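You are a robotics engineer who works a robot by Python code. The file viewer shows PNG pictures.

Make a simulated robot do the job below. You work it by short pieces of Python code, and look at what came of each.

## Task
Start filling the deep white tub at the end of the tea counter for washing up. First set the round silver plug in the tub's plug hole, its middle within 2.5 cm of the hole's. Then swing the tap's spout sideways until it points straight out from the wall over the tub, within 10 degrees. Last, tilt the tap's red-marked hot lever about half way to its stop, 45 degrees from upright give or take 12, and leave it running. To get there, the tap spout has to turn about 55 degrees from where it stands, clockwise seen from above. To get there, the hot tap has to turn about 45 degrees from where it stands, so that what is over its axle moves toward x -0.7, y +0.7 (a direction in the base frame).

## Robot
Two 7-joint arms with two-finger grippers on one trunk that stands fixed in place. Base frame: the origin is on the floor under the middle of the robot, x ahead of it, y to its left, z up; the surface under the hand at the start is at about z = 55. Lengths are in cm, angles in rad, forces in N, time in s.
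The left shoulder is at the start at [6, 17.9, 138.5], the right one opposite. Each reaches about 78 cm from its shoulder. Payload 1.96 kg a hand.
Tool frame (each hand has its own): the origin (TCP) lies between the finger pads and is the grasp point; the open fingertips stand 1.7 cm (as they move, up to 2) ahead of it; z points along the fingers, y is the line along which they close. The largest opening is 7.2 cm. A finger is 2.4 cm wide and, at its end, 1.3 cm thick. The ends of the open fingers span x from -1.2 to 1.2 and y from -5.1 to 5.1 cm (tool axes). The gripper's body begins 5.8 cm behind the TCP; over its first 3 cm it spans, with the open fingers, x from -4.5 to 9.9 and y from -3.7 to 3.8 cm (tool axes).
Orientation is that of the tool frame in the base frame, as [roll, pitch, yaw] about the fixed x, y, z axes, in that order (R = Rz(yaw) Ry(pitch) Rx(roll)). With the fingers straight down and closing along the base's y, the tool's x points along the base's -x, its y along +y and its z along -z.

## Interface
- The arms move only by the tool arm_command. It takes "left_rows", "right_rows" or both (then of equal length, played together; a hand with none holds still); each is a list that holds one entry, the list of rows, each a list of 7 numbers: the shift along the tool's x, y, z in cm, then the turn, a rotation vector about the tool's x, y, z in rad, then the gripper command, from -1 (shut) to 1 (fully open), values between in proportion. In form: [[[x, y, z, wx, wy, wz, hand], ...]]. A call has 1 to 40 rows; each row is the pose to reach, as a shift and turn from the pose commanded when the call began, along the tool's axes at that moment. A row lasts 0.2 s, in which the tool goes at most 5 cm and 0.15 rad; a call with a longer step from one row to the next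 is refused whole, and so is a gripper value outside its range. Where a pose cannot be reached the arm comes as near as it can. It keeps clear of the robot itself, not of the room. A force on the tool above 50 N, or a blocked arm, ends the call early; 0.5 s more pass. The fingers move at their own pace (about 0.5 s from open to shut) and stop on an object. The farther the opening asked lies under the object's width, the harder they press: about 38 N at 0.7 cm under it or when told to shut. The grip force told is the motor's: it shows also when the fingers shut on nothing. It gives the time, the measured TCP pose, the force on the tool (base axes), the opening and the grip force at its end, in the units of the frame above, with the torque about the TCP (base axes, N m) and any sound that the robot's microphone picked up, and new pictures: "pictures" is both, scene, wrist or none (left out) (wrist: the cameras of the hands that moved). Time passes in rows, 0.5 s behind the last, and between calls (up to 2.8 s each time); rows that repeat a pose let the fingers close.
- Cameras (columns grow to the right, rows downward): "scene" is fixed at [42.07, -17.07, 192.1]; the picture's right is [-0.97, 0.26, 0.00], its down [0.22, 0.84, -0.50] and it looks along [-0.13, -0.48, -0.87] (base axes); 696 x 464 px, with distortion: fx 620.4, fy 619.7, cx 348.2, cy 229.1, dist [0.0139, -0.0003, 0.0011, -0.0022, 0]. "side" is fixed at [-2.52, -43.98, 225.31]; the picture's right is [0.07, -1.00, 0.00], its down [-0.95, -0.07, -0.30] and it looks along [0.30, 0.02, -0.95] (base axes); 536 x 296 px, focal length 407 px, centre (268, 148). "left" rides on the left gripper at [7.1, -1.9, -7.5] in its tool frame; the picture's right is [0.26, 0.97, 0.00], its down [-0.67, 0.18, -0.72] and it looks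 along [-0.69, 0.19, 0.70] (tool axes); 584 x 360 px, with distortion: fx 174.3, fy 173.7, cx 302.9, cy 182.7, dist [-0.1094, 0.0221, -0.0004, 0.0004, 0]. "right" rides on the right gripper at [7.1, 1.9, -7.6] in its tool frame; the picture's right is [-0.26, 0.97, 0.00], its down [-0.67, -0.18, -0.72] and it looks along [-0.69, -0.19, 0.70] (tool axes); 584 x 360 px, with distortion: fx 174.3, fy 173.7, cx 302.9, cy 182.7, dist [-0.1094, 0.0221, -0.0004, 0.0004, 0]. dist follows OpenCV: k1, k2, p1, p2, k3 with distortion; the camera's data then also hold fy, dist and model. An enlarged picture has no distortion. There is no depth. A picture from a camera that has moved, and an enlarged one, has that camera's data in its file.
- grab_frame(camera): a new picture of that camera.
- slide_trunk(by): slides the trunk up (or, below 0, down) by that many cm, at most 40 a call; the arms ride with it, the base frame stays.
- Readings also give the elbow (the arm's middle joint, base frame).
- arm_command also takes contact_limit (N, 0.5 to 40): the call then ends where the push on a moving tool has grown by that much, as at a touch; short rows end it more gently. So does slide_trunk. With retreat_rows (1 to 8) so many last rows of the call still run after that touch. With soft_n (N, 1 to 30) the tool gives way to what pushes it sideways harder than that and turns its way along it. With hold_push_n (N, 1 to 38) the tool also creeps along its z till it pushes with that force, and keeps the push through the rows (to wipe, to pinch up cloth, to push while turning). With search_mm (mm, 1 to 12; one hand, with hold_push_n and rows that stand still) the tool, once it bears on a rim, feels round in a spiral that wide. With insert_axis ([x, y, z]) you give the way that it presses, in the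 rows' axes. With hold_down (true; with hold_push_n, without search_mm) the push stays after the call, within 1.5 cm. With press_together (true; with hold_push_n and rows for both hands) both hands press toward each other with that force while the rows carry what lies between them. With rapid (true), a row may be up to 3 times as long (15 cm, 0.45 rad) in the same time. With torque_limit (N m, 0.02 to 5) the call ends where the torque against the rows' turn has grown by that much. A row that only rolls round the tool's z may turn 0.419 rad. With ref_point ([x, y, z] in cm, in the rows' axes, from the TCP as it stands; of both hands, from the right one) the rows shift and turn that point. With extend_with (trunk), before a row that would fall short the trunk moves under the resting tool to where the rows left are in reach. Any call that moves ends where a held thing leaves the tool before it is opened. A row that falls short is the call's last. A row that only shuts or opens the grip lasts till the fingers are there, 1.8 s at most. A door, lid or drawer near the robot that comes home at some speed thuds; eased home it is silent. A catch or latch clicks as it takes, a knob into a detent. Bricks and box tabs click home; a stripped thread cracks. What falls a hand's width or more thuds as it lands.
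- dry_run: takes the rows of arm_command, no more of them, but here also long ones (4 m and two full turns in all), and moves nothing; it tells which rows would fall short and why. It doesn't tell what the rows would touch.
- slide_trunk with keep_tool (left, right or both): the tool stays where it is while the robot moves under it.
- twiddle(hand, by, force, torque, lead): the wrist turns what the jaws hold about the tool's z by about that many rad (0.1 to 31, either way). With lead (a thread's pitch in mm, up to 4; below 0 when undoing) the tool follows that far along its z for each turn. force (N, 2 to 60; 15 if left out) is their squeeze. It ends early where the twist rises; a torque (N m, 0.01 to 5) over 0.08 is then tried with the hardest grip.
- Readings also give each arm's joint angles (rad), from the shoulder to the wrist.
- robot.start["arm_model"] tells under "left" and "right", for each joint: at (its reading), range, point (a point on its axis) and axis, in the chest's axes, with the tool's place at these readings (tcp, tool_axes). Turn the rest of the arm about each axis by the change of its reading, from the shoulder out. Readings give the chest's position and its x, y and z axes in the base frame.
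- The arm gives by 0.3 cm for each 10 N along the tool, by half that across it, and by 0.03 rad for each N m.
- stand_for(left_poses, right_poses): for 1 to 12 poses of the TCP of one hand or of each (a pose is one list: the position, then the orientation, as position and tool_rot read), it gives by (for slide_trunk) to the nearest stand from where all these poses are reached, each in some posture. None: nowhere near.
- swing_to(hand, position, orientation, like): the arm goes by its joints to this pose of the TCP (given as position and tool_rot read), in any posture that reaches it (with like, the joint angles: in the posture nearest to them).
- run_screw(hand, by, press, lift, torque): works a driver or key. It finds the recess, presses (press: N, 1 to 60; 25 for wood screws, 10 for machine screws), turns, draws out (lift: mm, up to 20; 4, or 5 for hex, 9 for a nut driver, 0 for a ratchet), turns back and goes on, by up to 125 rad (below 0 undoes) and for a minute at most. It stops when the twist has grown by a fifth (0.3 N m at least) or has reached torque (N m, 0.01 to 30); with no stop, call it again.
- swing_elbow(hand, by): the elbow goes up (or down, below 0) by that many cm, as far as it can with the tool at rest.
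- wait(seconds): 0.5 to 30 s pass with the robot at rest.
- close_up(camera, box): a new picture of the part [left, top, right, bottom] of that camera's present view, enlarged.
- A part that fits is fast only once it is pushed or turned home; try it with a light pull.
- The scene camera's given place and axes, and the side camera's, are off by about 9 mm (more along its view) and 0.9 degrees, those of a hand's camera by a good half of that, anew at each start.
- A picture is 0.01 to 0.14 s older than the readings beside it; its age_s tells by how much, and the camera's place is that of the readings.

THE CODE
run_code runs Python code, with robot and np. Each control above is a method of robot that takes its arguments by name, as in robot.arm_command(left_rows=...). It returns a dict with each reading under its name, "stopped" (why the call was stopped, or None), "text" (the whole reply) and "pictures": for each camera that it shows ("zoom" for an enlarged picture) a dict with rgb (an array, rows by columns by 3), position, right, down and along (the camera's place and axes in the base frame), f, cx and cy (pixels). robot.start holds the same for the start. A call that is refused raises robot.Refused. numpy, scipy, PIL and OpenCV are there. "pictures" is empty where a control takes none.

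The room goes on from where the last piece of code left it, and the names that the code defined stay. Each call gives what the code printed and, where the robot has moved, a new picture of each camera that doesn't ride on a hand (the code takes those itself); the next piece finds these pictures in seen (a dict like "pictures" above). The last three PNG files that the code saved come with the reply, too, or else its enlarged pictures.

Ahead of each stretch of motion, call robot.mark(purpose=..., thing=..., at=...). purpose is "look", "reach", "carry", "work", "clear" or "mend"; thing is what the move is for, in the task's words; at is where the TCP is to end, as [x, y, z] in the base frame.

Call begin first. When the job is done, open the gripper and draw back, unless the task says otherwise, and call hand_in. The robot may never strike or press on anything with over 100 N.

Request:
begin()

```text
The code runs in /workdir/runs/start0.
t: 0.0
left_position: [47.6, -4.81, 133.34]
left_tool_rot: [-3.141, -0.002, 3.14]
left_ft_force: [-0.6, -0.3, 0.0]
left_ft_torque: [-0.02, 0.02, 0.03]
left_gripper_width: 7.2
left_finger_force: 0.0
left_joint angles: [0.281, 1.012, 1.386, 1.398, 2.154, -1.508, -2.098]
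left_elbow: [29.18, 20.82, 152.29]
right_position: [17.08, -51.03, 130.38]
right_tool_rot: [3.141, -0.002, -3.141]
right_ft_force: [-0.1, -0.5, 1.0]
right_ft_torque: [0.01, 0.01, -0.02]
right_gripper_width: 7.21
right_finger_force: 0.0
right_joint angles: [1.269, 0.141, 0.019, 2.051, -0.003, 0.949, -1.248]
right_elbow: [8.12, -24.59, 164.85]
trunk travel left (down, up): [-93.0, 6.0]
chest position: [0.11, -0.16, 138.47]
chest axes: [[1.0, -0.0002, -0.0013], [0.0002, 1.0, 0.0012], [0.0013, -0.0012, 1.0]]
at 0 s; pictures: scene, side
```

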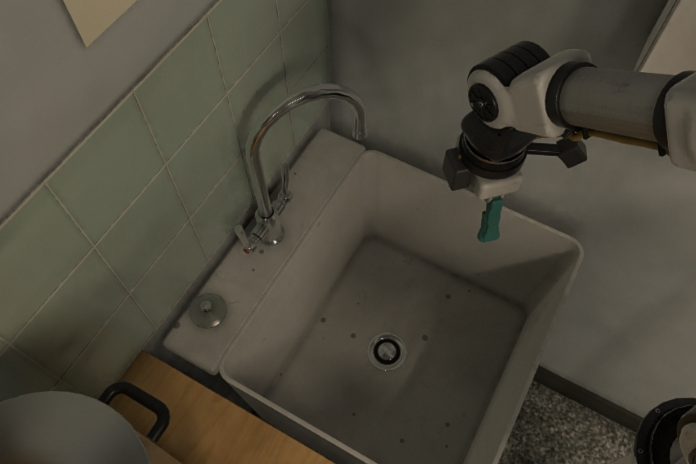

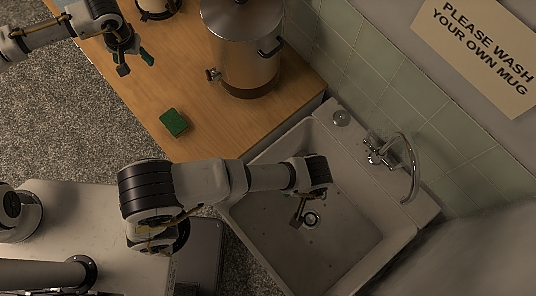

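```python
print(robot.start.keys())
print(robot.start['arm_model'])
for k,v in robot.start['pictures'].items():
    print(k,{a:b for a,b in v.items() if a!='rgb'})
from PIL import Image
z1=robot.close_up(camera='scene',box=[170,150,350,350])
print(z1['text'])
print({a:b for a,b in z1['pictures']['zoom'].items() if a!='rgb'})
z2=robot.close_up(camera='side',box=[320,95,450,225])
print({a:b for a,b in z2['pictures']['zoom'].items() if a!='rgb'})
```

```text
dict_keys(['stopped', 'text', 't', 'left_position', 'left_tool_rot', 'left_ft_force', 'left_ft_torque', 'left_gripper_width', 'left_finger_force', 'left_joint angles', 'left_elbow', 'right_position', 'right_tool_rot', 'right_ft_force', 'right_ft_torque', 'right_gripper_width', 'right_finger_force', 'right_joint angles', 'right_elbow', 'trunk travel left (down, up)', 'chest position', 'chest axes', 'pictures', 'arm_model'])
{'left': {'at': [0.281, 1.01247, 1.38579, 1.39836, 2.15304, -1.50762, -2.09754], 'range': [[-2.25147, 2.25147], [-0.31416, 2.70526], [-2.56563, 2.56563], [0.03491, 2.56563], [-2.86234, 2.86234], [-2.00713, 0.95993], [-3.00197, 3.00197]], 'point': [[5.83, 18.01, -9.97], [5.82, 18.02, 0.03], [12.41, 19.93, 4.32], [29.06, 21.22, 13.81], [36.63, 13.92, 15.1], [47.29, -4.47, 13.8], [47.3, -4.48, 6.8]], 'axis': [[-0.0013, 0.0012, 1.0], [-0.2773, 0.9608, -0.0015], [-0.8142, -0.2358, -0.5306], [0.4504, 0.3201, -0.8335], [-0.5007, 0.8635, 0.0611], [-0.8651, -0.5016, -0.0004], [-0.0014, 0.0017, 1.0]], 'slides': [False, False, False, False, False, False, False], 'tcp': [47.32, -4.5, -5.0], 'tool_axes': [[-1.0, 0.0013, -0.0014], [0.0013, 1.0, -0.0017], [0.0014, -0.0017, -1.0]]}, 'right': {'at': [1.26938, 0.1412, 0.01955, 2.05006, -0.00314, 0.94998, -1.24808], 'range': [[-2.25147, 2.25147], [-0.31416, 2.70526], [-2.56563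, 2.56563], [0.03491, 2.56563], [-2.86234, 2.86234], [-2.00713, 0.95993], [-3.00197, 3.00197]], 'point': [[5.83, -17.7, -9.93], [5.82, -17.69, 0.07], [6.15, -18.77, 8.09], [7.99, -24.53, 26.32], [11.21, -34.17, 23.32], [16.71, -50.61, 10.97], [16.72, -50.62, 3.97]], 'axis': [[0.0013, -0.0012, -1.0], [0.9549, 0.2969, 0.0009], [0.0405, -0.1332, 0.9903], [0.949, 0.3152, 0.0036], [0.2587, -0.7723, -0.5802], [0.9484, 0.317, 0.001], [0.0015, -0.0015, -1.0]], 'slides': [False, False, False, False, False, False, False], 'tcp': [16.74, -50.64, -7.83], 'tool_axes': [[-1.0, 0.0001, -0.0015], [0.0001, 1.0, -0.0015], [0.0015, -0.0015, -1.0]]}}
scene {'position': array([ 42.07, -17.07, 192.1 ]), 'right': array([-0.9665,  0.2567,  0.    ]), 'down': array([ 0.223 ,  0.8397, -0.4952]), 'along': array([-0.1271, -0.4786, -0.8688]), 'f': 620.4, 'cx': 348.2, 'cy': 229.1, 'fy': 619.7, 'dist': array([ 0.0139, -0.0003,  0.0011, -0.0022,  0.    ]), 'model': 'radial', 'age_s': 0.046}
right {'position': array([ 10.04, -49.1 , 138.02]), 'right': array([2.634e-01, 9.647e-01, 3.000e-04]), 'down': array([ 0.6757, -0.1847,  0.7136]), 'along': array([ 0.6885, -0.1877, -0.7005]), 'f': 174.3, 'cx': 302.9, 'cy': 182.7, 'fy': 173.7, 'dist': array([-0.1094,  0.0221, -0.0004,  0.0004,  0.    ]), 'model': 'radial', 'age_s': 0.048}
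left {'position': array([ 40.5 ,  -6.69, 140.76]), 'right': array([-0.2584,  0.9661,  0.0024]), 'down': array([0.6777, 0.1796, 0.7132]), 'along': array([ 0.6885,  0.1859, -0.701 ]), 'f': 174.3, 'cx': 302.9, 'cy': 182.7, 'fy': 173.7, 'dist': array([-0.1094,  0.0221, -0.0004,  0.0004,  0.    ]), 'model': 'radial', 'age_s': 0.045}
side {'position': array([ -2.52, -43.98, 225.31]), 'right': array([ 0.0737, -0.9973,  0.    ]), 'down': array([-0.9521, -0.0704, -0.2974]), 'along': array([ 0.2966,  0.0219, -0.9547]), 'f': 406.6, 'cx': 268.0, 'cy': 148.0, 'age_s': 0.033}
2.30 times; it has an f, cx and cy of its own
{'position': array([ 42.07, -17.07, 192.1 ]), 'right': array([-0.9665,  0.2567,  0.    ]), 'down': array([ 0.223 ,  0.8397, -0.4952]), 'along': array([-0.1271, -0.4786, -0.8688]), 'f': 1425.4, 'cx': 549.8, 'cy': 181.8, 'age_s': 0.046}
{'position': array([ -2.52, -43.98, 225.31]), 'right': array([ 0.0737, -0.9973,  0.    ]), 'down': array([-0.9521, -0.0704, -0.2974]), 'along': array([ 0.2966,  0.0219, -0.9547]), 'f': 925.9, 'cx': 1.6, 'cy': 120.7, 'age_s': 0.033}
at 0 s; pictures: 002_zoom.png, 003_zoom.png
```

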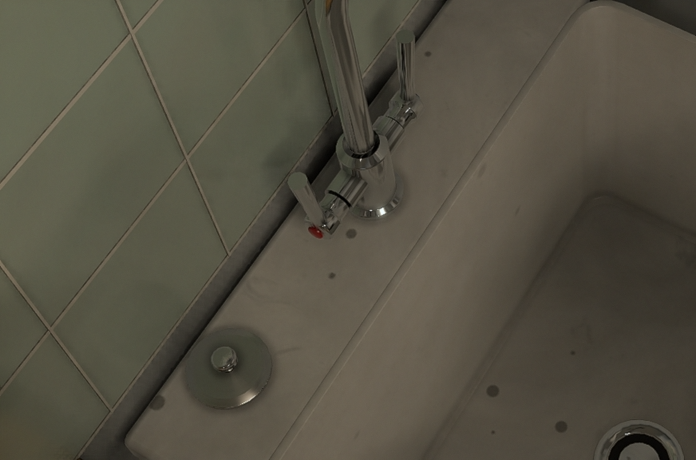

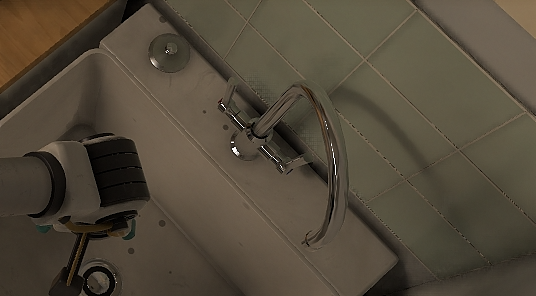

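```python
import cv2
from scipy.spatial.transform import Rotation as Rot
def zoom(cam,box):
    return robot.close_up(camera=cam,box=box)['pictures']['zoom']
def save(p,name,scale=1,gain=1.0,grid=0):
    im=np.clip(p['rgb'].astype(float)*gain,0,255).astype(np.uint8)
    if scale!=1: im=cv2.resize(im,None,fx=scale,fy=scale,interpolation=cv2.INTER_CUBIC)
    im=np.ascontiguousarray(im)
    if grid:
        h,w=p['rgb'].shape[:2]
        for x in range(0,w,grid):
            for y in range(0,h,grid):
                cv2.drawMarker(im,(int((x+.5)*scale),int((y+.5)*scale)),(255,255,0),cv2.MARKER_CROSS,5,1)
            cv2.putText(im,str(x),(int(x*scale),12),0,0.35,(255,255,0))
        for y in range(0,h,grid): cv2.putText(im,str(y),(0,int(y*scale)),0,0.35,(255,255,0))
    Image.fromarray(im).save(name)
def ray(p,uv):
    K=np.array([[p['f'],0,p['cx']],[0,p.get('fy',p['f']),p['cy']],[0,0,1]])
    if 'dist' in p:
        n=cv2.undistortPointsIter(np.array([[uv]],float),K,np.array(p['dist'],float),None,None,(3,100,1e-8))[0,0]
    else: n=np.array([(uv[0]-p['cx'])/p['f'],(uv[1]-p['cy'])/p['f']])
    d=n[0]*np.array(p['right'])+n[1]*np.array(p['down'])+np.array(p['along'])
    return np.array(p['position'],float),d/np.linalg.norm(d)
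def proj(p,X):
    X=np.atleast_2d(np.array(X,float))-p['position']
    c=np.stack([X@p['right'],X@p['down'],X@p['along']],1)
    K=np.array([[p['f'],0,p['cx']],[0,p.get('fy',p['f']),p['cy']],[0,0,1]])
    uv,_=cv2.projectPoints(c,np.zeros(3),np.zeros(3),K,np.array(p.get('dist',np.zeros(5)),float))
    return uv[:,0]
def tri(*obs):
    A=np.zeros((3,3));b=np.zeros(3);rs=[ray(p,uv) for p,uv in obs]
    for o,d in rs:
        M=np.eye(3)-np.outer(d,d);A+=M;b+=M@o
    X=np.linalg.solve(A,b)
    return X.round(2),[round(float(np.linalg.norm(np.cross(X-o,d))),2) for o,d in rs]
def onz(p,uv,z):
    o,d=ray(p,uv);return (o+d*(z-o[2])/d[2]).round(2)
P=robot.start['pictures']
Z1=z1['pictures']['zoom'];Z2=z2['pictures']['zoom']
save(P['right'],'a.png',2,1.4)
save(P['left'],'b.png',2,1.4)
save(P['side'],'c.png',2,1.4)
```

```text
at 0 s; pictures: a.png, b.png, c.png
```

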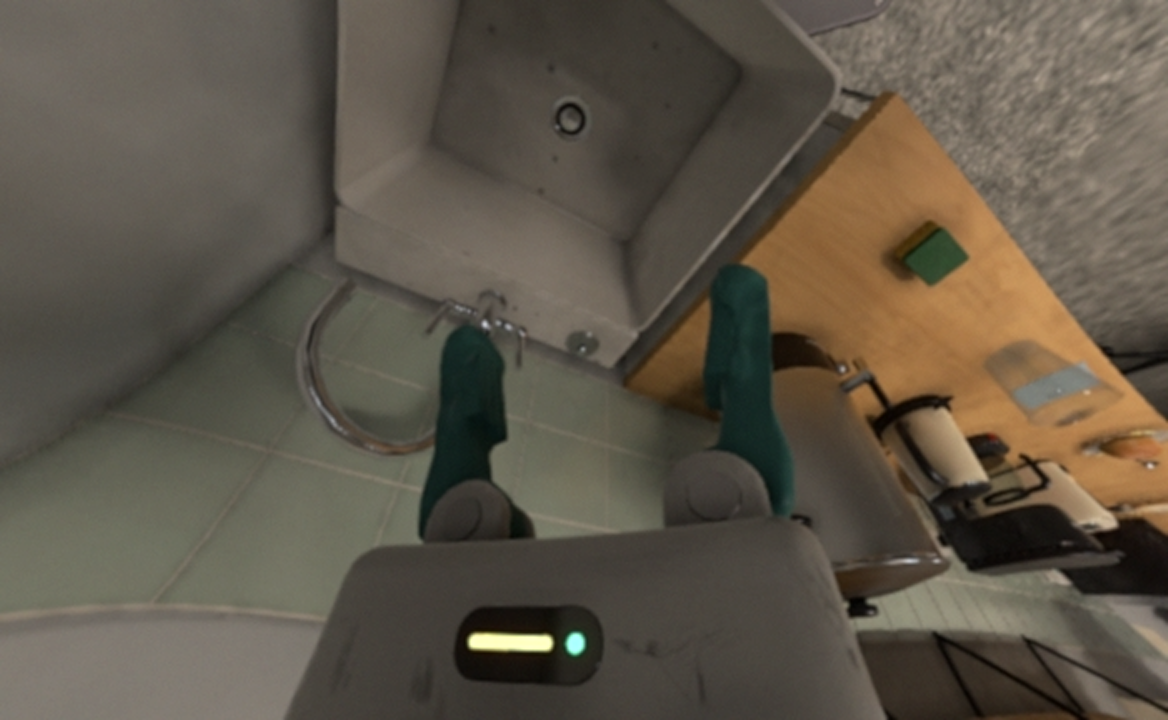

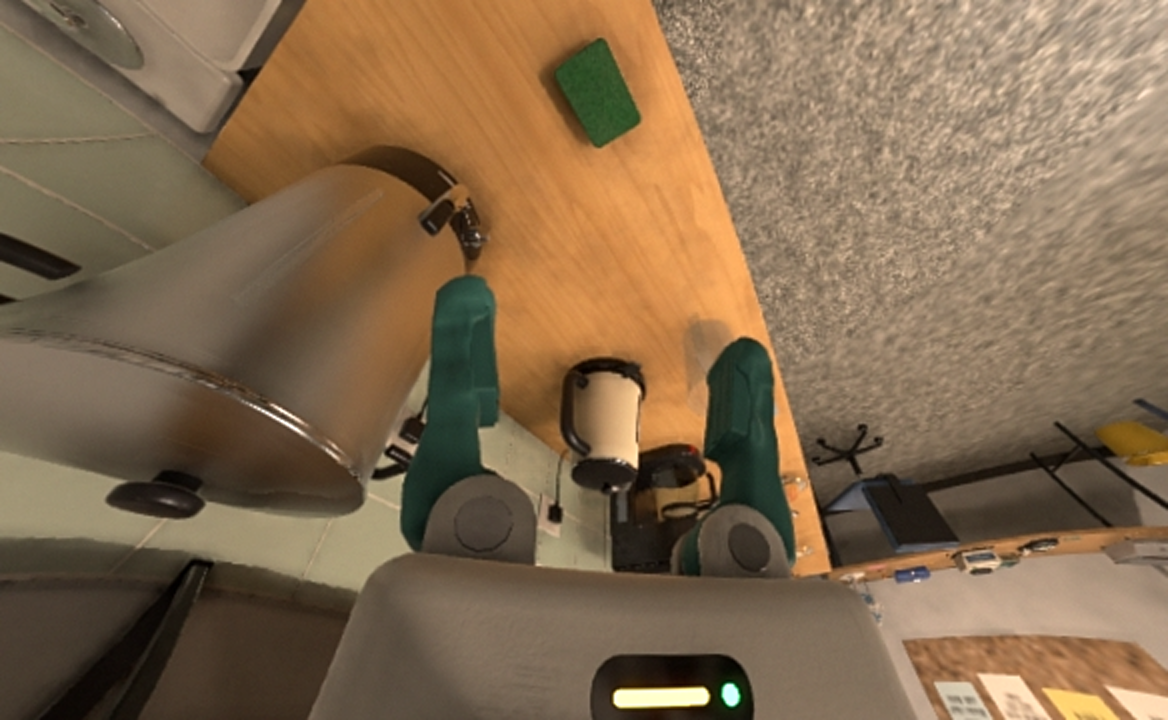

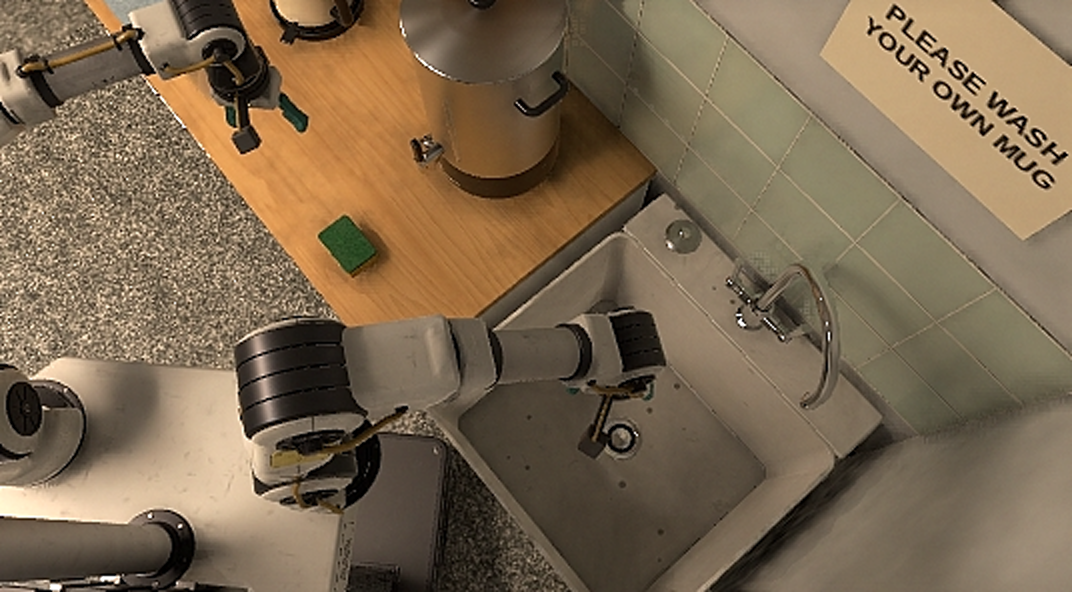

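```python
Sp=zoom('scene',[150,270,266,348]);Dp=zoom('side',[296,93,386,143]);Rp=zoom('right',[205,135,315,203])
save(Sp,'a.png',1.5,1.8,50);save(Dp,'b.png',2,1.8,50);save(Rp,'c.png',2,1.6,50)
```

```text
at 0 s; pictures: a.png, b.png, c.png
```

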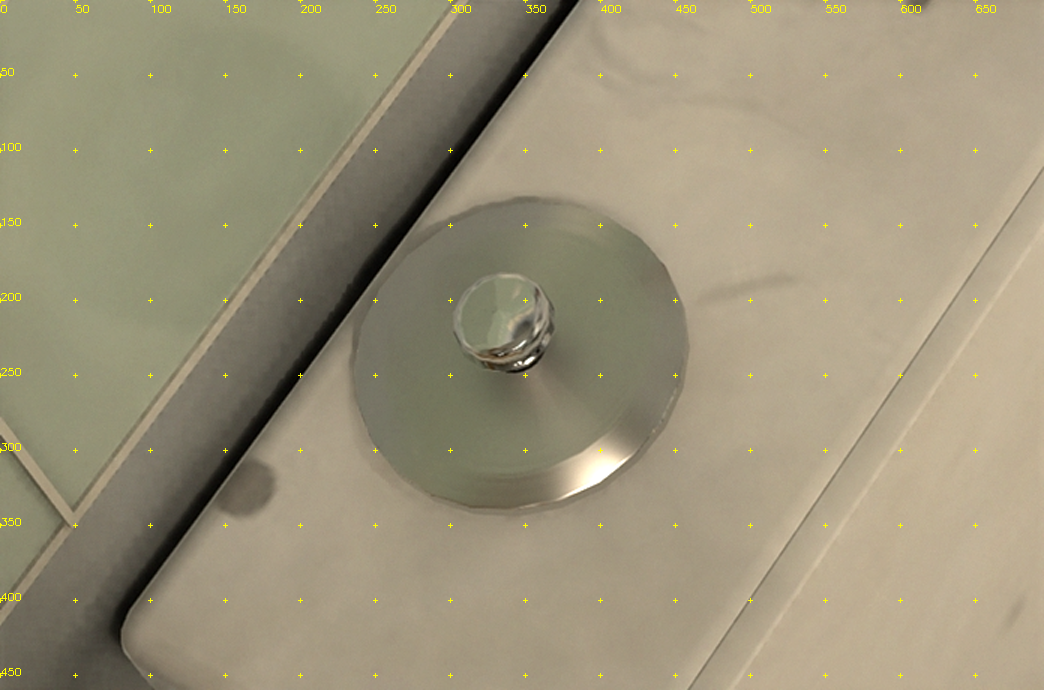

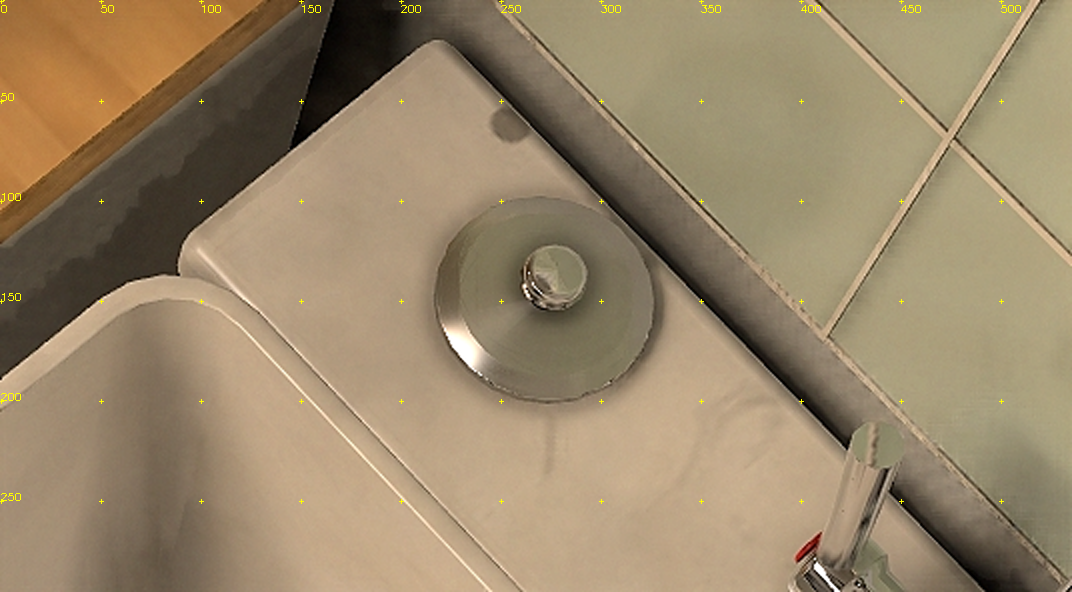

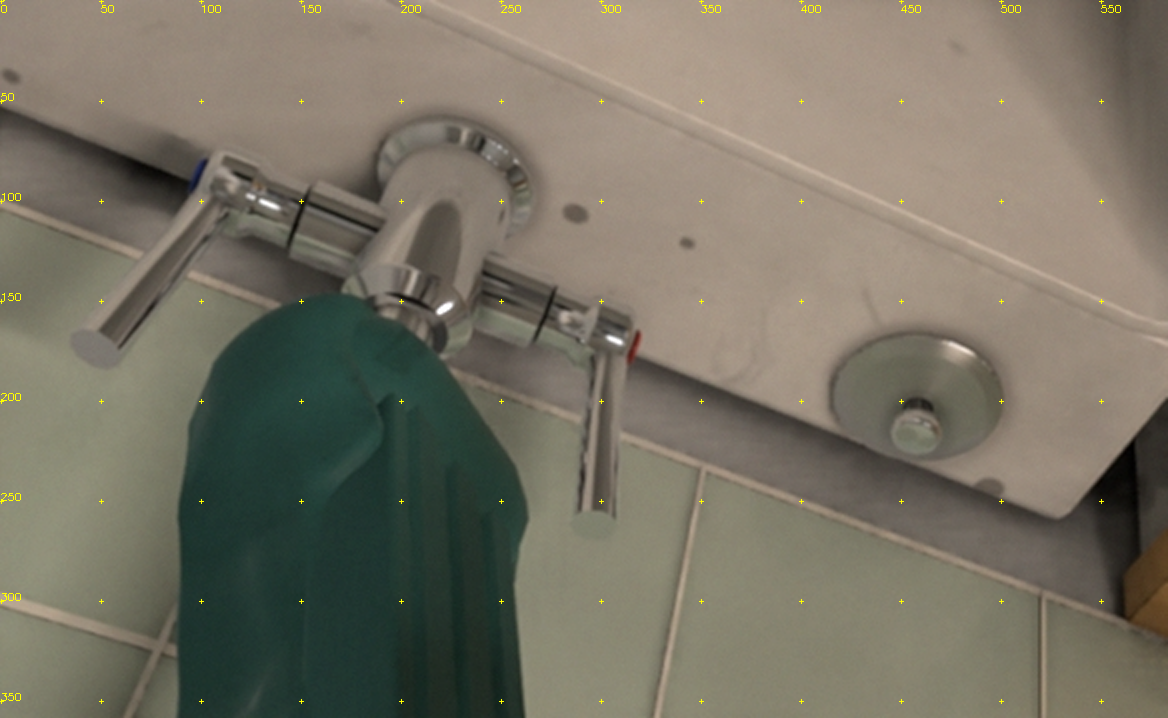

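```python
St=zoom('scene',[190,155,364,271]);Dt=zoom('side',[345,122,435,172]);Sh=zoom('scene',[300,290,474,406])
save(St,'a.png',1.5,1.8,50);save(Dt,'b.png',2,1.8,50);save(Sh,'c.png',1.5,2.2,50)
```

```text
at 0 s; pictures: a.png, b.png, c.png
```

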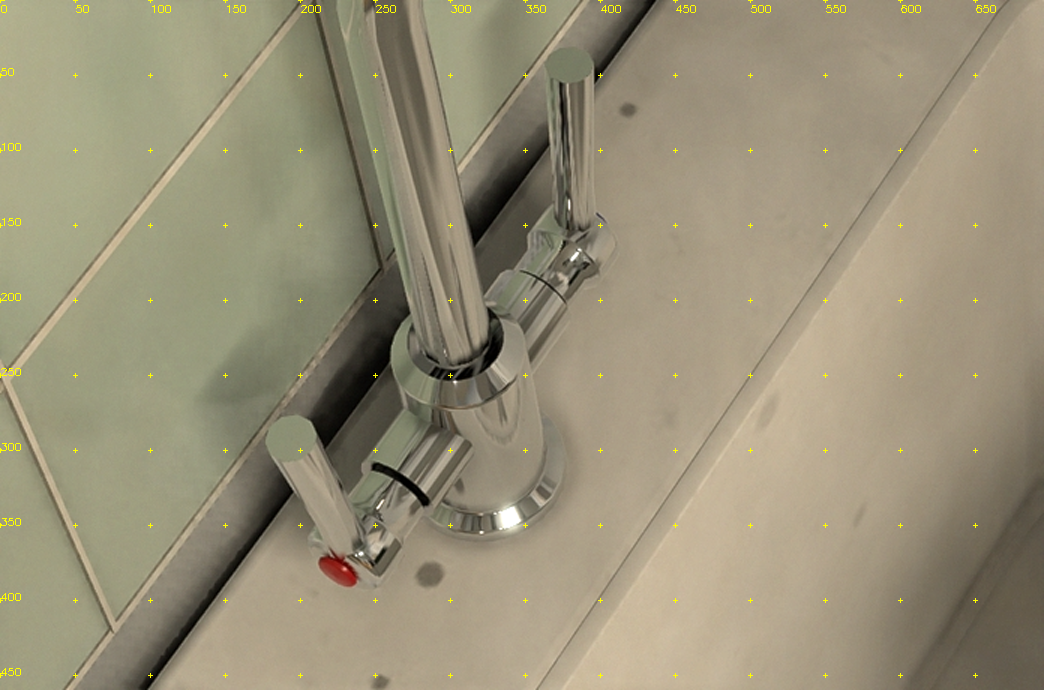

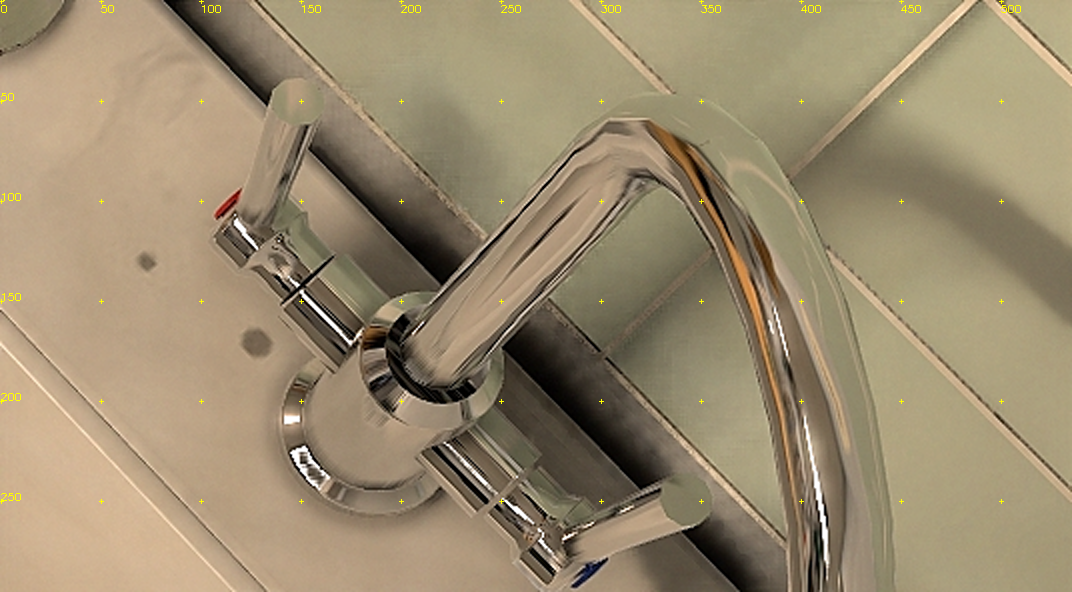

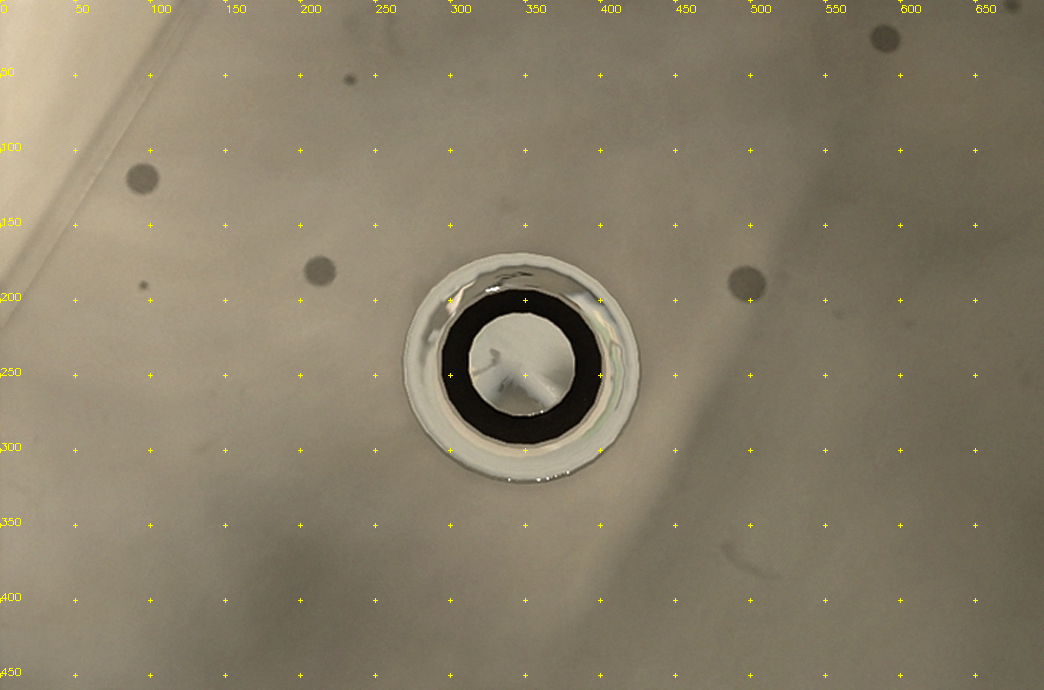

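```python
Dh=zoom('side',[255,190,365,251]);Rh=zoom('right',[215,5,375,104]);Ss=zoom('scene',[220,70,394,186])
save(Dh,'a.png',2,2.0,50);save(Rh,'b.png',2,1.8,50);save(Ss,'c.png',1.5,2.0,50)
```

```text
at 0 s; pictures: a.png, b.png, c.png
```

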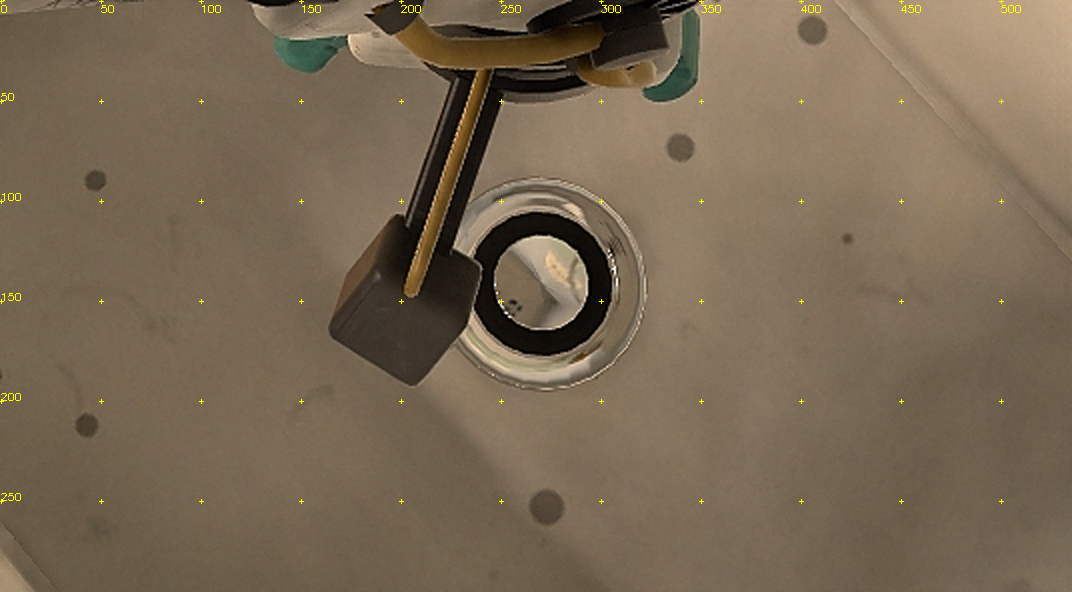

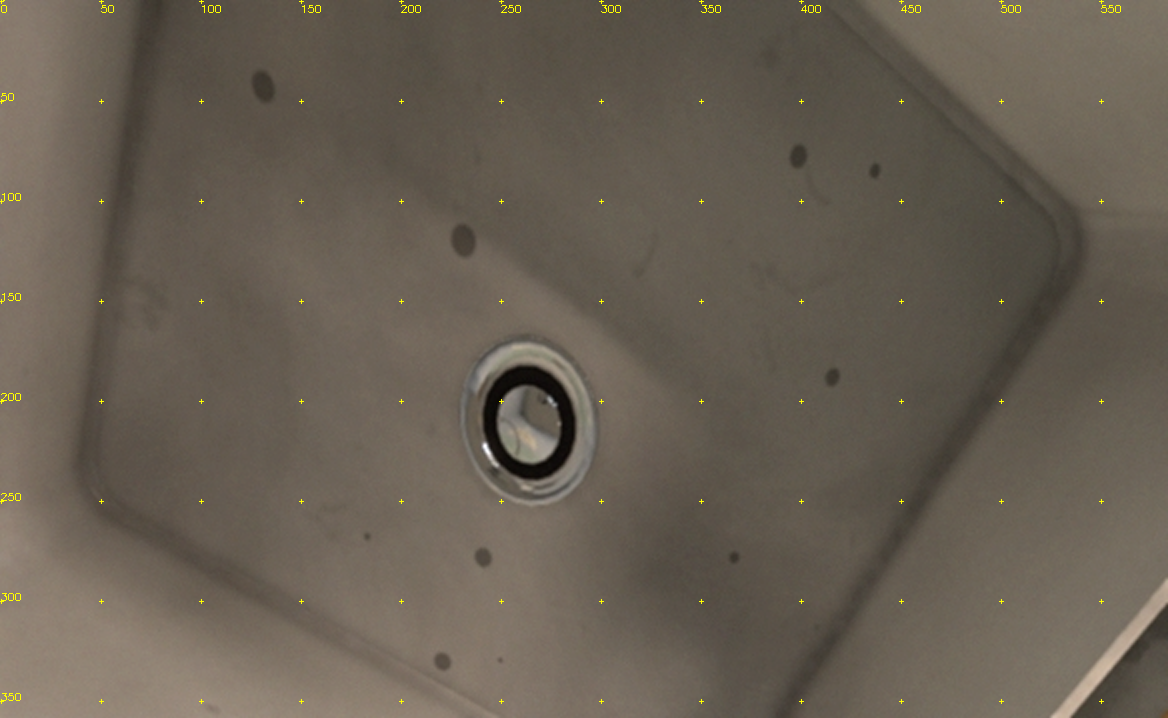

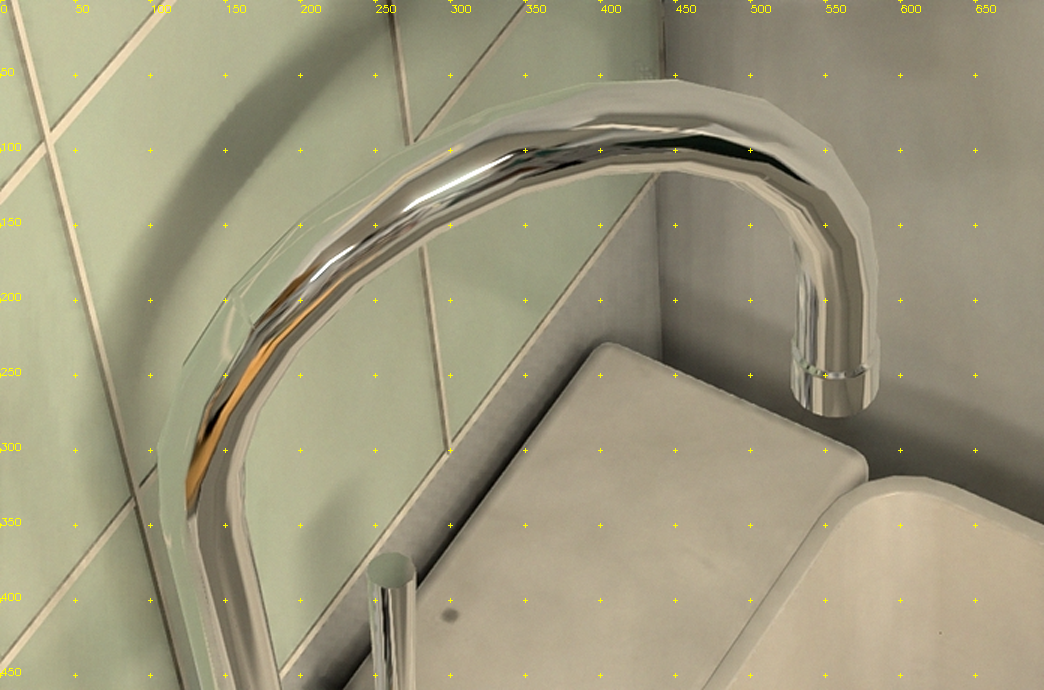

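```python
Ds=zoom('side',[320,125,483,215]);Rs=zoom('right',[110,130,280,235]);Lp=zoom('left',[0,0,140,86])
save(Ds,'a.png',2,2.0,50);save(Rs,'b.png',2,1.8,50);save(Lp,'c.png',2,1.4,50)
```

```text
at 0 s; pictures: a.png, b.png, c.png
```

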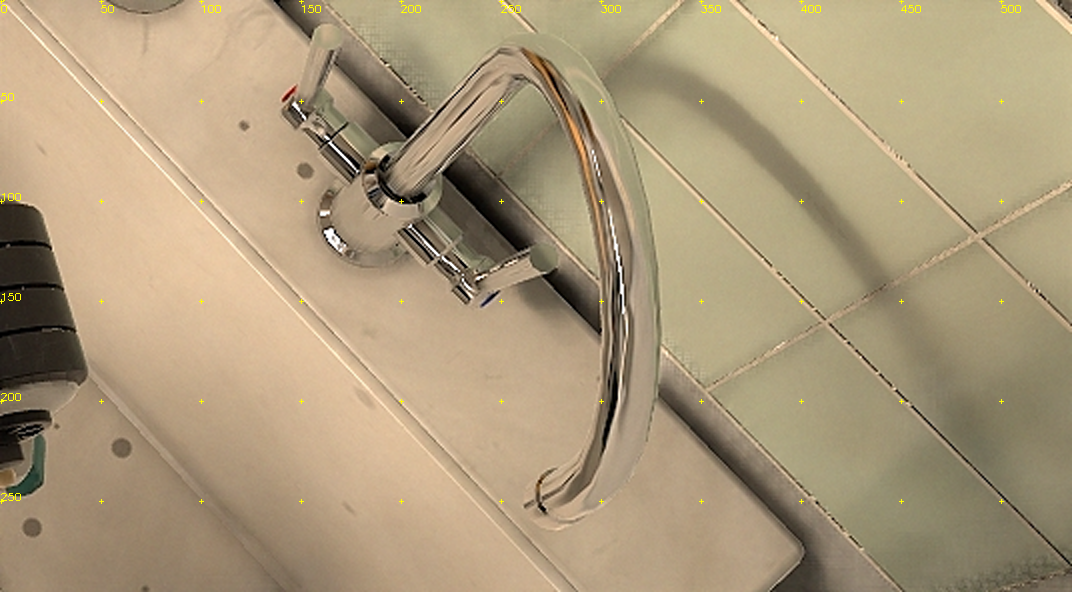

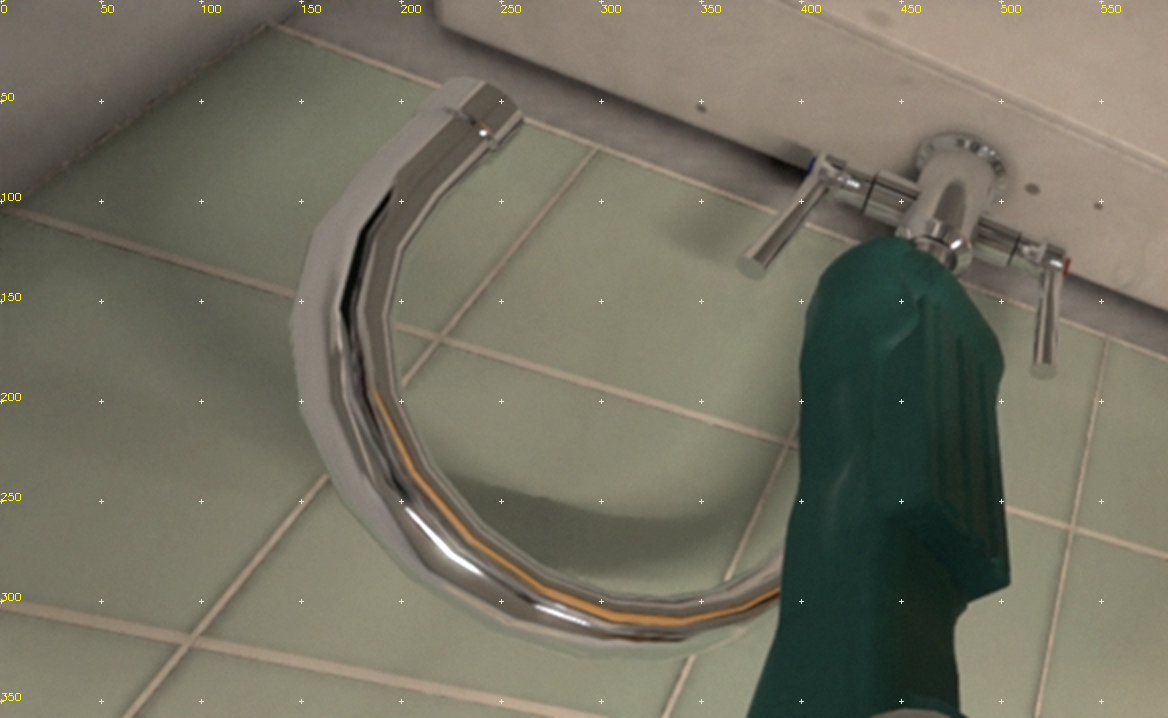

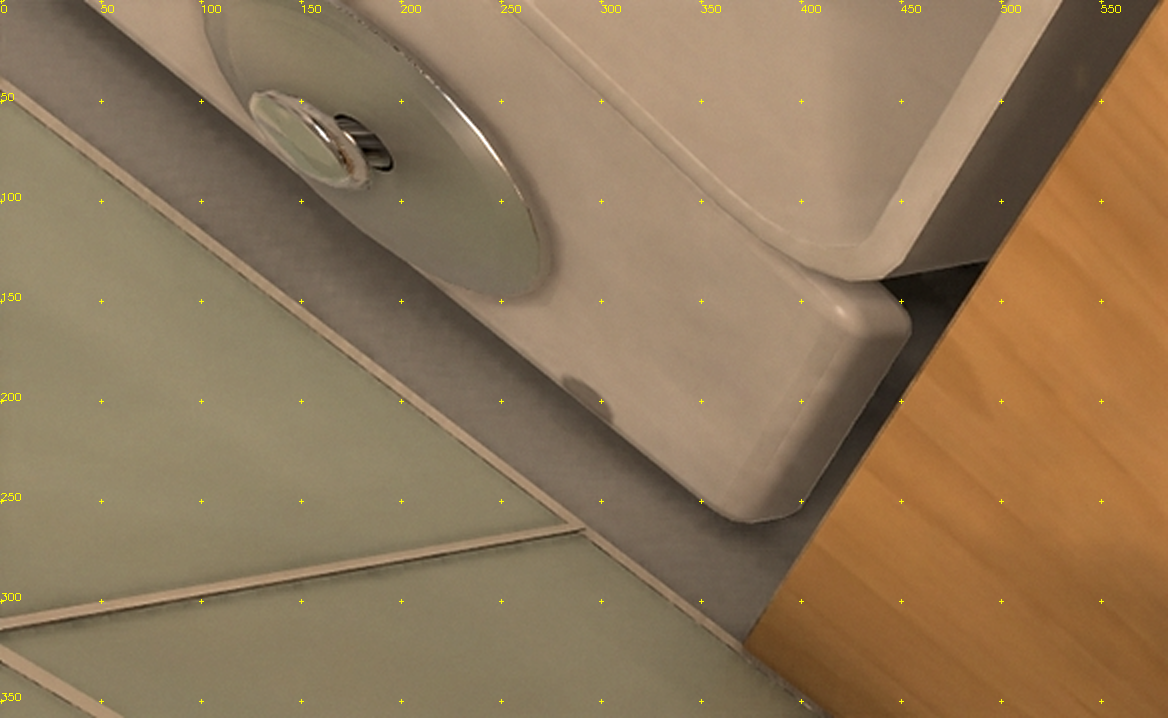

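```python
from scipy.optimize import least_squares
def U(x,y,s): return ((x+.5)/s-.5,(y+.5)/s-.5)
pics={'Sp':(Sp,'scene',1.5),'St':(St,'scene',1.5),'Sh':(Sh,'scene',1.5),'Ss':(Ss,'scene',1.5),'Dp':(Dp,'side',2),'Dt':(Dt,'side',2),'Dh':(Dh,'side',2),'Ds':(Ds,'side',2),'Rp':(Rp,'right',2),'Rh':(Rh,'right',2),'Rs':(Rs,'right',2),'Lp':(Lp,'left',2),
 'S0':(P['scene'],'scene',1),'D0':(P['side'],'side',2),'R0':(P['right'],'right',2),'L0':(P['left'],'left',2)}
obs={'knob':[('Sp',501,315),('Dp',558,272),('Rp',915,433),('Lp',297,138)],
'disc':[('Sp',520.5,352.5),('Dp',544.5,299),('Rp',917,397)],
'B':[('St',430,574),('Dt',257,342),('Rp',575,213)],
'C':[('St',380,682),('Dt',147,261),('Rp',687,243)],
'D':[('St',628,110),('Rp',10,76)],
'hot':[('St',291,437),('Dt',297,101),('Rp',595,524)],
'cold':[('St',569,65),('Dt',686,503),('Rp',96,348)],
'red':[('St',337,571),('Dt',228,205),('Rp',634,345)],
'blue':[('Dt',589,573),('Rp',198,176)],
'hole':[('Sh',521.5,367),('Dh',542,283.5),('Rh',529,422)],
's1':[('Sh',320,271),('Dh',680,147),('Rh',483,557)],
's2':[('Sh',142.5,179),('Dh',812,30),('Rh',442,661)],
's3':[('Sh',747,284),('Dh',547,507),('Rh',463,240)],
's4':[('Sh',885,38),('Rh',263,86)],
's5':[('Sh',143.5,286),('Rh',500,660)],
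's6':[('Sh',350,79),('Dh',847,239),('Rh',367,537)],
's7':[('Dh',95,180),('Rh',832,377)],'s8':[('Dh',87,425),('Rh',798,156)],
'T1':[('Sp',73,522),('Rp',1044,595),('Lp',580,528)],
'T2':[('St',116,629),('Dp',828,336),('Rp',705,467)],
'T3':[('St',385,270),('Dt',605,357)],
'T4':[('Ss',449,452),('Ds',706,388),('Rs',598,148)],
'X2':[('St',3,378),('Dp',951,138)],
'X4':[('Ds',826,321),('Rs',440,340)],
'X3':[('Ss',49,138),('Rs',790,442)],
'ccorner':[('S0',143,351),('D0',656,172),('R0',624,383),('Lp',745,647)],
'tip':[('Ss',835,390),('Ds',550,503),('Rs',482,103)],
'base':[('St',492,468),('Dt',378,420),('Rp',455,180)],
}
cams=['scene','side','right','left']
def corr(p,c):
    q=dict(p);M=np.stack([p['right'],p['down'],p['along']],1)
    M2=M@Rot.from_rotvec(c[3:]).as_matrix()
    q['position']=np.array(p['position'])+M@c[:3];q['right'],q['down'],q['along']=M2.T
    return q
def BA(obs,extra=None,verbose=True):
    names=list(obs)
    X0=np.array([tri(*[(pics[k][0],U(x,y,pics[k][2])) for k,x,y in obs[n]])[0] for n in names])
    def res(v):
        C=dict(zip(cams,v[:24].reshape(4,6)));X=v[24:].reshape(-1,3);r=[]
        cp={k:corr(p,C[c]) for k,(p,c,s) in pics.items()}
        for n,x3 in zip(names,X):
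            for k,x,y in obs[n]:
                sg=1.0*(3 if n in('tip','base','red','blue') else 1)
                r+=list((proj(cp[k],x3)[0]-U(x,y,pics[k][2]))/sg)
        for c in cams:
            f=1 if c in('scene','side') else .55
            r+=list(C[c][:3]/(np.array([.55,.55,.9])*f))+list(C[c][3:]/(0.0095*f))
        if extra: r+=list(extra(C,dict(zip(names,X))))
        return np.array(r)
    s=least_squares(res,np.r_[np.zeros(24),X0.ravel()],loss='soft_l1',f_scale=2)
    C=dict(zip(cams,s.x[:24].reshape(4,6)));X=dict(zip(names,s.x[24:].reshape(-1,3)))
    if verbose:
        for c in cams: print(c,C[c][:3].round(2),np.degrees(C[c][3:]).round(2))
        i=0
        for n,x0 in zip(names,X0):
            m=2*len(obs[n]);print(n,X[n].round(2),x0,np.abs(s.fun[i:i+m]).max().round(1));i+=m
    return C,X
def lev(C,X):
    return [(X['T1'][2]-X['T4'][2])/.1,(X['B'][2]-X['D'][2])/.1,(X['hot'][2]-X['cold'][2])/.1,(X['s2'][2]-X['s8'][2])/.2,(X['s4'][2]-X['s7'][2])/.2]
C,X=BA(obs,lev)
```

```text
scene [ 0.26 -0.27  0.65] [-0.    0.39  0.45]
side [ 0.16 -0.83 -0.95] [-0.32 -0.43 -0.65]
right [ 0.23 -0.16 -0.31] [-0.4   0.02 -0.07]
left [-0.15 -0.06  0.22] [-0.08 -0.02 -0.04]
knob [ 54.53 -65.98  88.05] [ 55.07 -66.76  86.86] 0.8
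disc [ 54.53 -66.01  85.93] [ 55.85 -67.09  83.25] 0.7
B [ 42.75 -75.31  85.72] [ 43.79 -76.7   82.92] 0.3
C [ 45.06 -71.9   85.76] [ 46.16 -73.18  82.99] 0.2
D [ 32.44 -91.43  85.71] [ 33.49 -93.8   82.51] 0.3
hot [ 45.58 -73.31  99.32] [ 46.54 -74.45  97.31] 0.6
cold [ 34.95 -84.02  99.3 ] [ 35.63 -85.44  97.27] 1.8
red [ 45.4  -73.34  90.78] [ 46.44 -74.59  88.28] 0.5
blue [ 34.93 -83.81  90.94] [ 34.93 -84.56  90.  ] 0.0
hole [ 20.64 -59.35  54.58] [ 21.06 -60.19  51.08] 0.5
s1 [ 27.07 -65.04  54.8 ] [ 27.71 -66.19  50.66] 0.2
s2 [ 32.77 -70.61  54.64] [ 33.65 -72.07  50.09] 0.2
s3 [ 11.26 -60.1   54.88] [ 11.44 -60.84  51.99] 0.0
s4 [  2.59 -68.37  55.02] [  2.13 -69.84  50.47] 0.3
s5 [ 33.83 -66.33  54.64] [ 34.69 -67.44  50.54] 0.1
s6 [ 23.74 -72.43  54.83] [ 24.27 -73.86  50.57] 0.4
s7 [ 23.42 -39.76  55.01] [ 22.37 -40.7   61.95] 0.2
s8 [ 13.   -40.33  54.65] [ 12.55 -41.23  63.05] 0.1
T1 [ 63.09 -63.03  89.8 ] [ 63.76 -63.42  88.97] 1.1
T2 [ 52.47 -73.83  89.79] [ 53.74 -75.14  87.24] 1.9
T3 [ 41.91 -84.68  89.54] [ 42.99 -86.85  85.6 ] 0.6
T4 [ 31.32 -95.24  89.81] [ 31.97 -97.06  87.38] 0.9
X2 [ 52.6  -73.93 104.81] [ 54.08 -75.95 100.94] 0.5
X4 [ 31.36 -95.27 104.93] [ 31.12 -95.79 104.43] 0.3
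X3 [  42.09 -102.46  100.92] [ 43.89 -91.29 105.35] 125.5
ccorner [ 65.82 -59.88  89.74] [ 66.61 -60.87  87.55] 2.8
tip [ 21.49 -82.16 105.97] [ 21.82 -83.25 104.55] 0.8
base [ 40.17 -78.69  85.98] [ 41.18 -80.23  83.13] 1.7
at 0 s; pictures: none, as the robot has not moved
```

```python
obs.pop('X3')
C,X=BA(obs,lev,False)
for k in ['knob','disc','B','hot','cold','red','blue','hole','tip','base','T1','T2','T4','X2','X4']: print(k,X[k].round(2))
def cp(k): return corr(pics[k][0],C[pics[k][1]])
def T(*o): return tri(*[(cp(k),U(x,y,pics[k][2])) for k,x,y in o])
def OZ(k,x,y,z): return onz(cp(k),U(x,y,pics[k][2]),z)
d=X['T1']-X['T4'];au=np.arctan2(d[1],d[0]);print(np.degrees(au))
u=np.array([np.cos(au),np.sin(au),0]);n=np.array([-np.sin(au),np.cos(au),0]);ez=np.array([0,0,1.])
O=(X['hot']+X['cold']+X['red']+X['blue'])/4;O[2]=0;print(O)
def S(p): p=np.array(p)-O;return np.array([p@u,p@n,p[2]]).round(2)
def W(a,b,z): return O+a*u+b*n+z*ez
for k in ['knob','hot','red','hole','tip','T1','T2','T4','X2','X4','ccorner']: print(k,S(X[k]))
for nm,o in {'urn handle':[('S0',140,395),('D0',548,103)],'urn knob':[('D0',480,0),('L0',155,498)],'urn tap':[('D0',420,150),('L0',470,235),('R0',850,375)],'sponge':[('D0',347,243),('L0',598,92),('R0',935,254)],'tubcornerFL':[('D0',425,412),('R0',840,75)],'kettle base':[('D0',315,5),('L0',604,385)]}.items():
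    r=T(*o);print(nm,r,S(r[0]))
for nm,o in {'counter front corner':('R0',893,93,89.8),'counter front':('D0',150,80,89.8),'tub FR':('S0',583,246,85.7),'tub BR':('S0',368,150,85.7),'tub BL':('S0',220,374,85.7),'tub F':('S0',497,463,85.7),'plat1':('D0',55,360,120),'plat2':('D0',240,372,120),'plat3':('D0',345,515,120),'side wall':('Ss',660,175,89.8)}.items():
    r=OZ(*o);print(nm,r,S(r))
save(zoom('side',[0,130,300,296]),'a.png',2,1.8)
save(zoom('side',[50,0,330,155]),'b.png',2,1.5)
save(zoom('scene',[400,20,696,260]),'c.png',2,1.8)
```

```text
knob [ 54.57 -65.92  88.01]
disc [ 54.58 -65.94  85.88]
B [ 42.76 -75.2   85.74]
hot [ 45.56 -73.21  99.33]
cold [ 34.92 -83.88  99.32]
red [ 45.4  -73.25  90.77]
blue [ 34.94 -83.68  90.91]
hole [ 20.75 -59.21  54.42]
tip [ 21.46 -81.91 106.08]
base [ 40.17 -78.57  85.98]
T1 [ 63.14 -62.99  89.76]
T2 [ 52.49 -73.77  89.75]
T4 [ 31.29 -95.1   89.79]
X2 [ 52.57 -73.84 104.85]
X4 [ 31.38 -95.17 104.82]
45.2332573705598
[ 40.20543146 -78.50335011   0.        ]
knob [19.05 -1.33 88.01]
hot [ 7.530e+00 -7.000e-02  9.933e+01]
red [7.390e+00 1.000e-02 9.077e+01]
hole [-0.   27.4  54.42]
tip [-15.62  10.91 106.08]
T1 [27.17 -5.36 89.76]
T2 [12.01 -5.38 89.75]
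T4 [-18.06  -5.36  89.79]
X2 [ 12.02  -5.49 104.85]
X4 [-18.05  -5.47 104.82]
ccorner [31.32 -5.09 89.68]
urn handle (array([ 58.21, -40.32, 124.1 ]), [0.35, 0.35]) [ 39.79  14.11 124.1 ]
urn knob (array([ 67.64, -30.  , 132.95]), [0.03, 0.03]) [ 53.76  14.68 132.95]
urn tap (array([ 62.53, -18.21,  98.86]), [0.94, 0.69, 0.43]) [58.53 26.61 98.86]
sponge (array([45.35, -6.14, 92.47]), [0.48, 0.27, 0.42]) [55.   47.31 92.47]
tubcornerFL (array([ 18.74, -22.66,  87.79]), [0.66, 0.66]) [24.53 54.57 87.79]
kettle base (array([93.54,  7.28, 92.89]), [0.36, 0.36]) [98.46 22.54 92.89]
counter front corner [ 22.2  -17.12  89.8 ] [30.9  56.01 89.8 ]
counter front [76.66 37.62 89.8 ] [108.12  55.89  89.8 ]
tub FR [-17.43 -59.71  85.7 ] [-27.25  54.15  85.7 ]
tub BR [ 16.14 -93.02  85.7 ] [-27.25   6.86  85.7 ]
tub BL [ 54.49 -53.65  85.7 ] [27.7   7.36 85.7 ]
tub F [ 13.84 -27.15  85.7 ] [17.89 54.88 85.7 ]
plat1 [ 16.15  22.7  120.  ] [ 54.91  88.35 120.  ]
plat2 [ 16.63  -2.35 120.  ] [ 37.46  70.37 120.  ]
plat3 [ -0.41 -19.13 120.  ] [ 13.55  70.65 120.  ]
side wall [  21.08 -105.2    89.8 ] [-32.42  -5.22  89.8 ]
at 0 s; pictures: a.png, b.png, c.png
```

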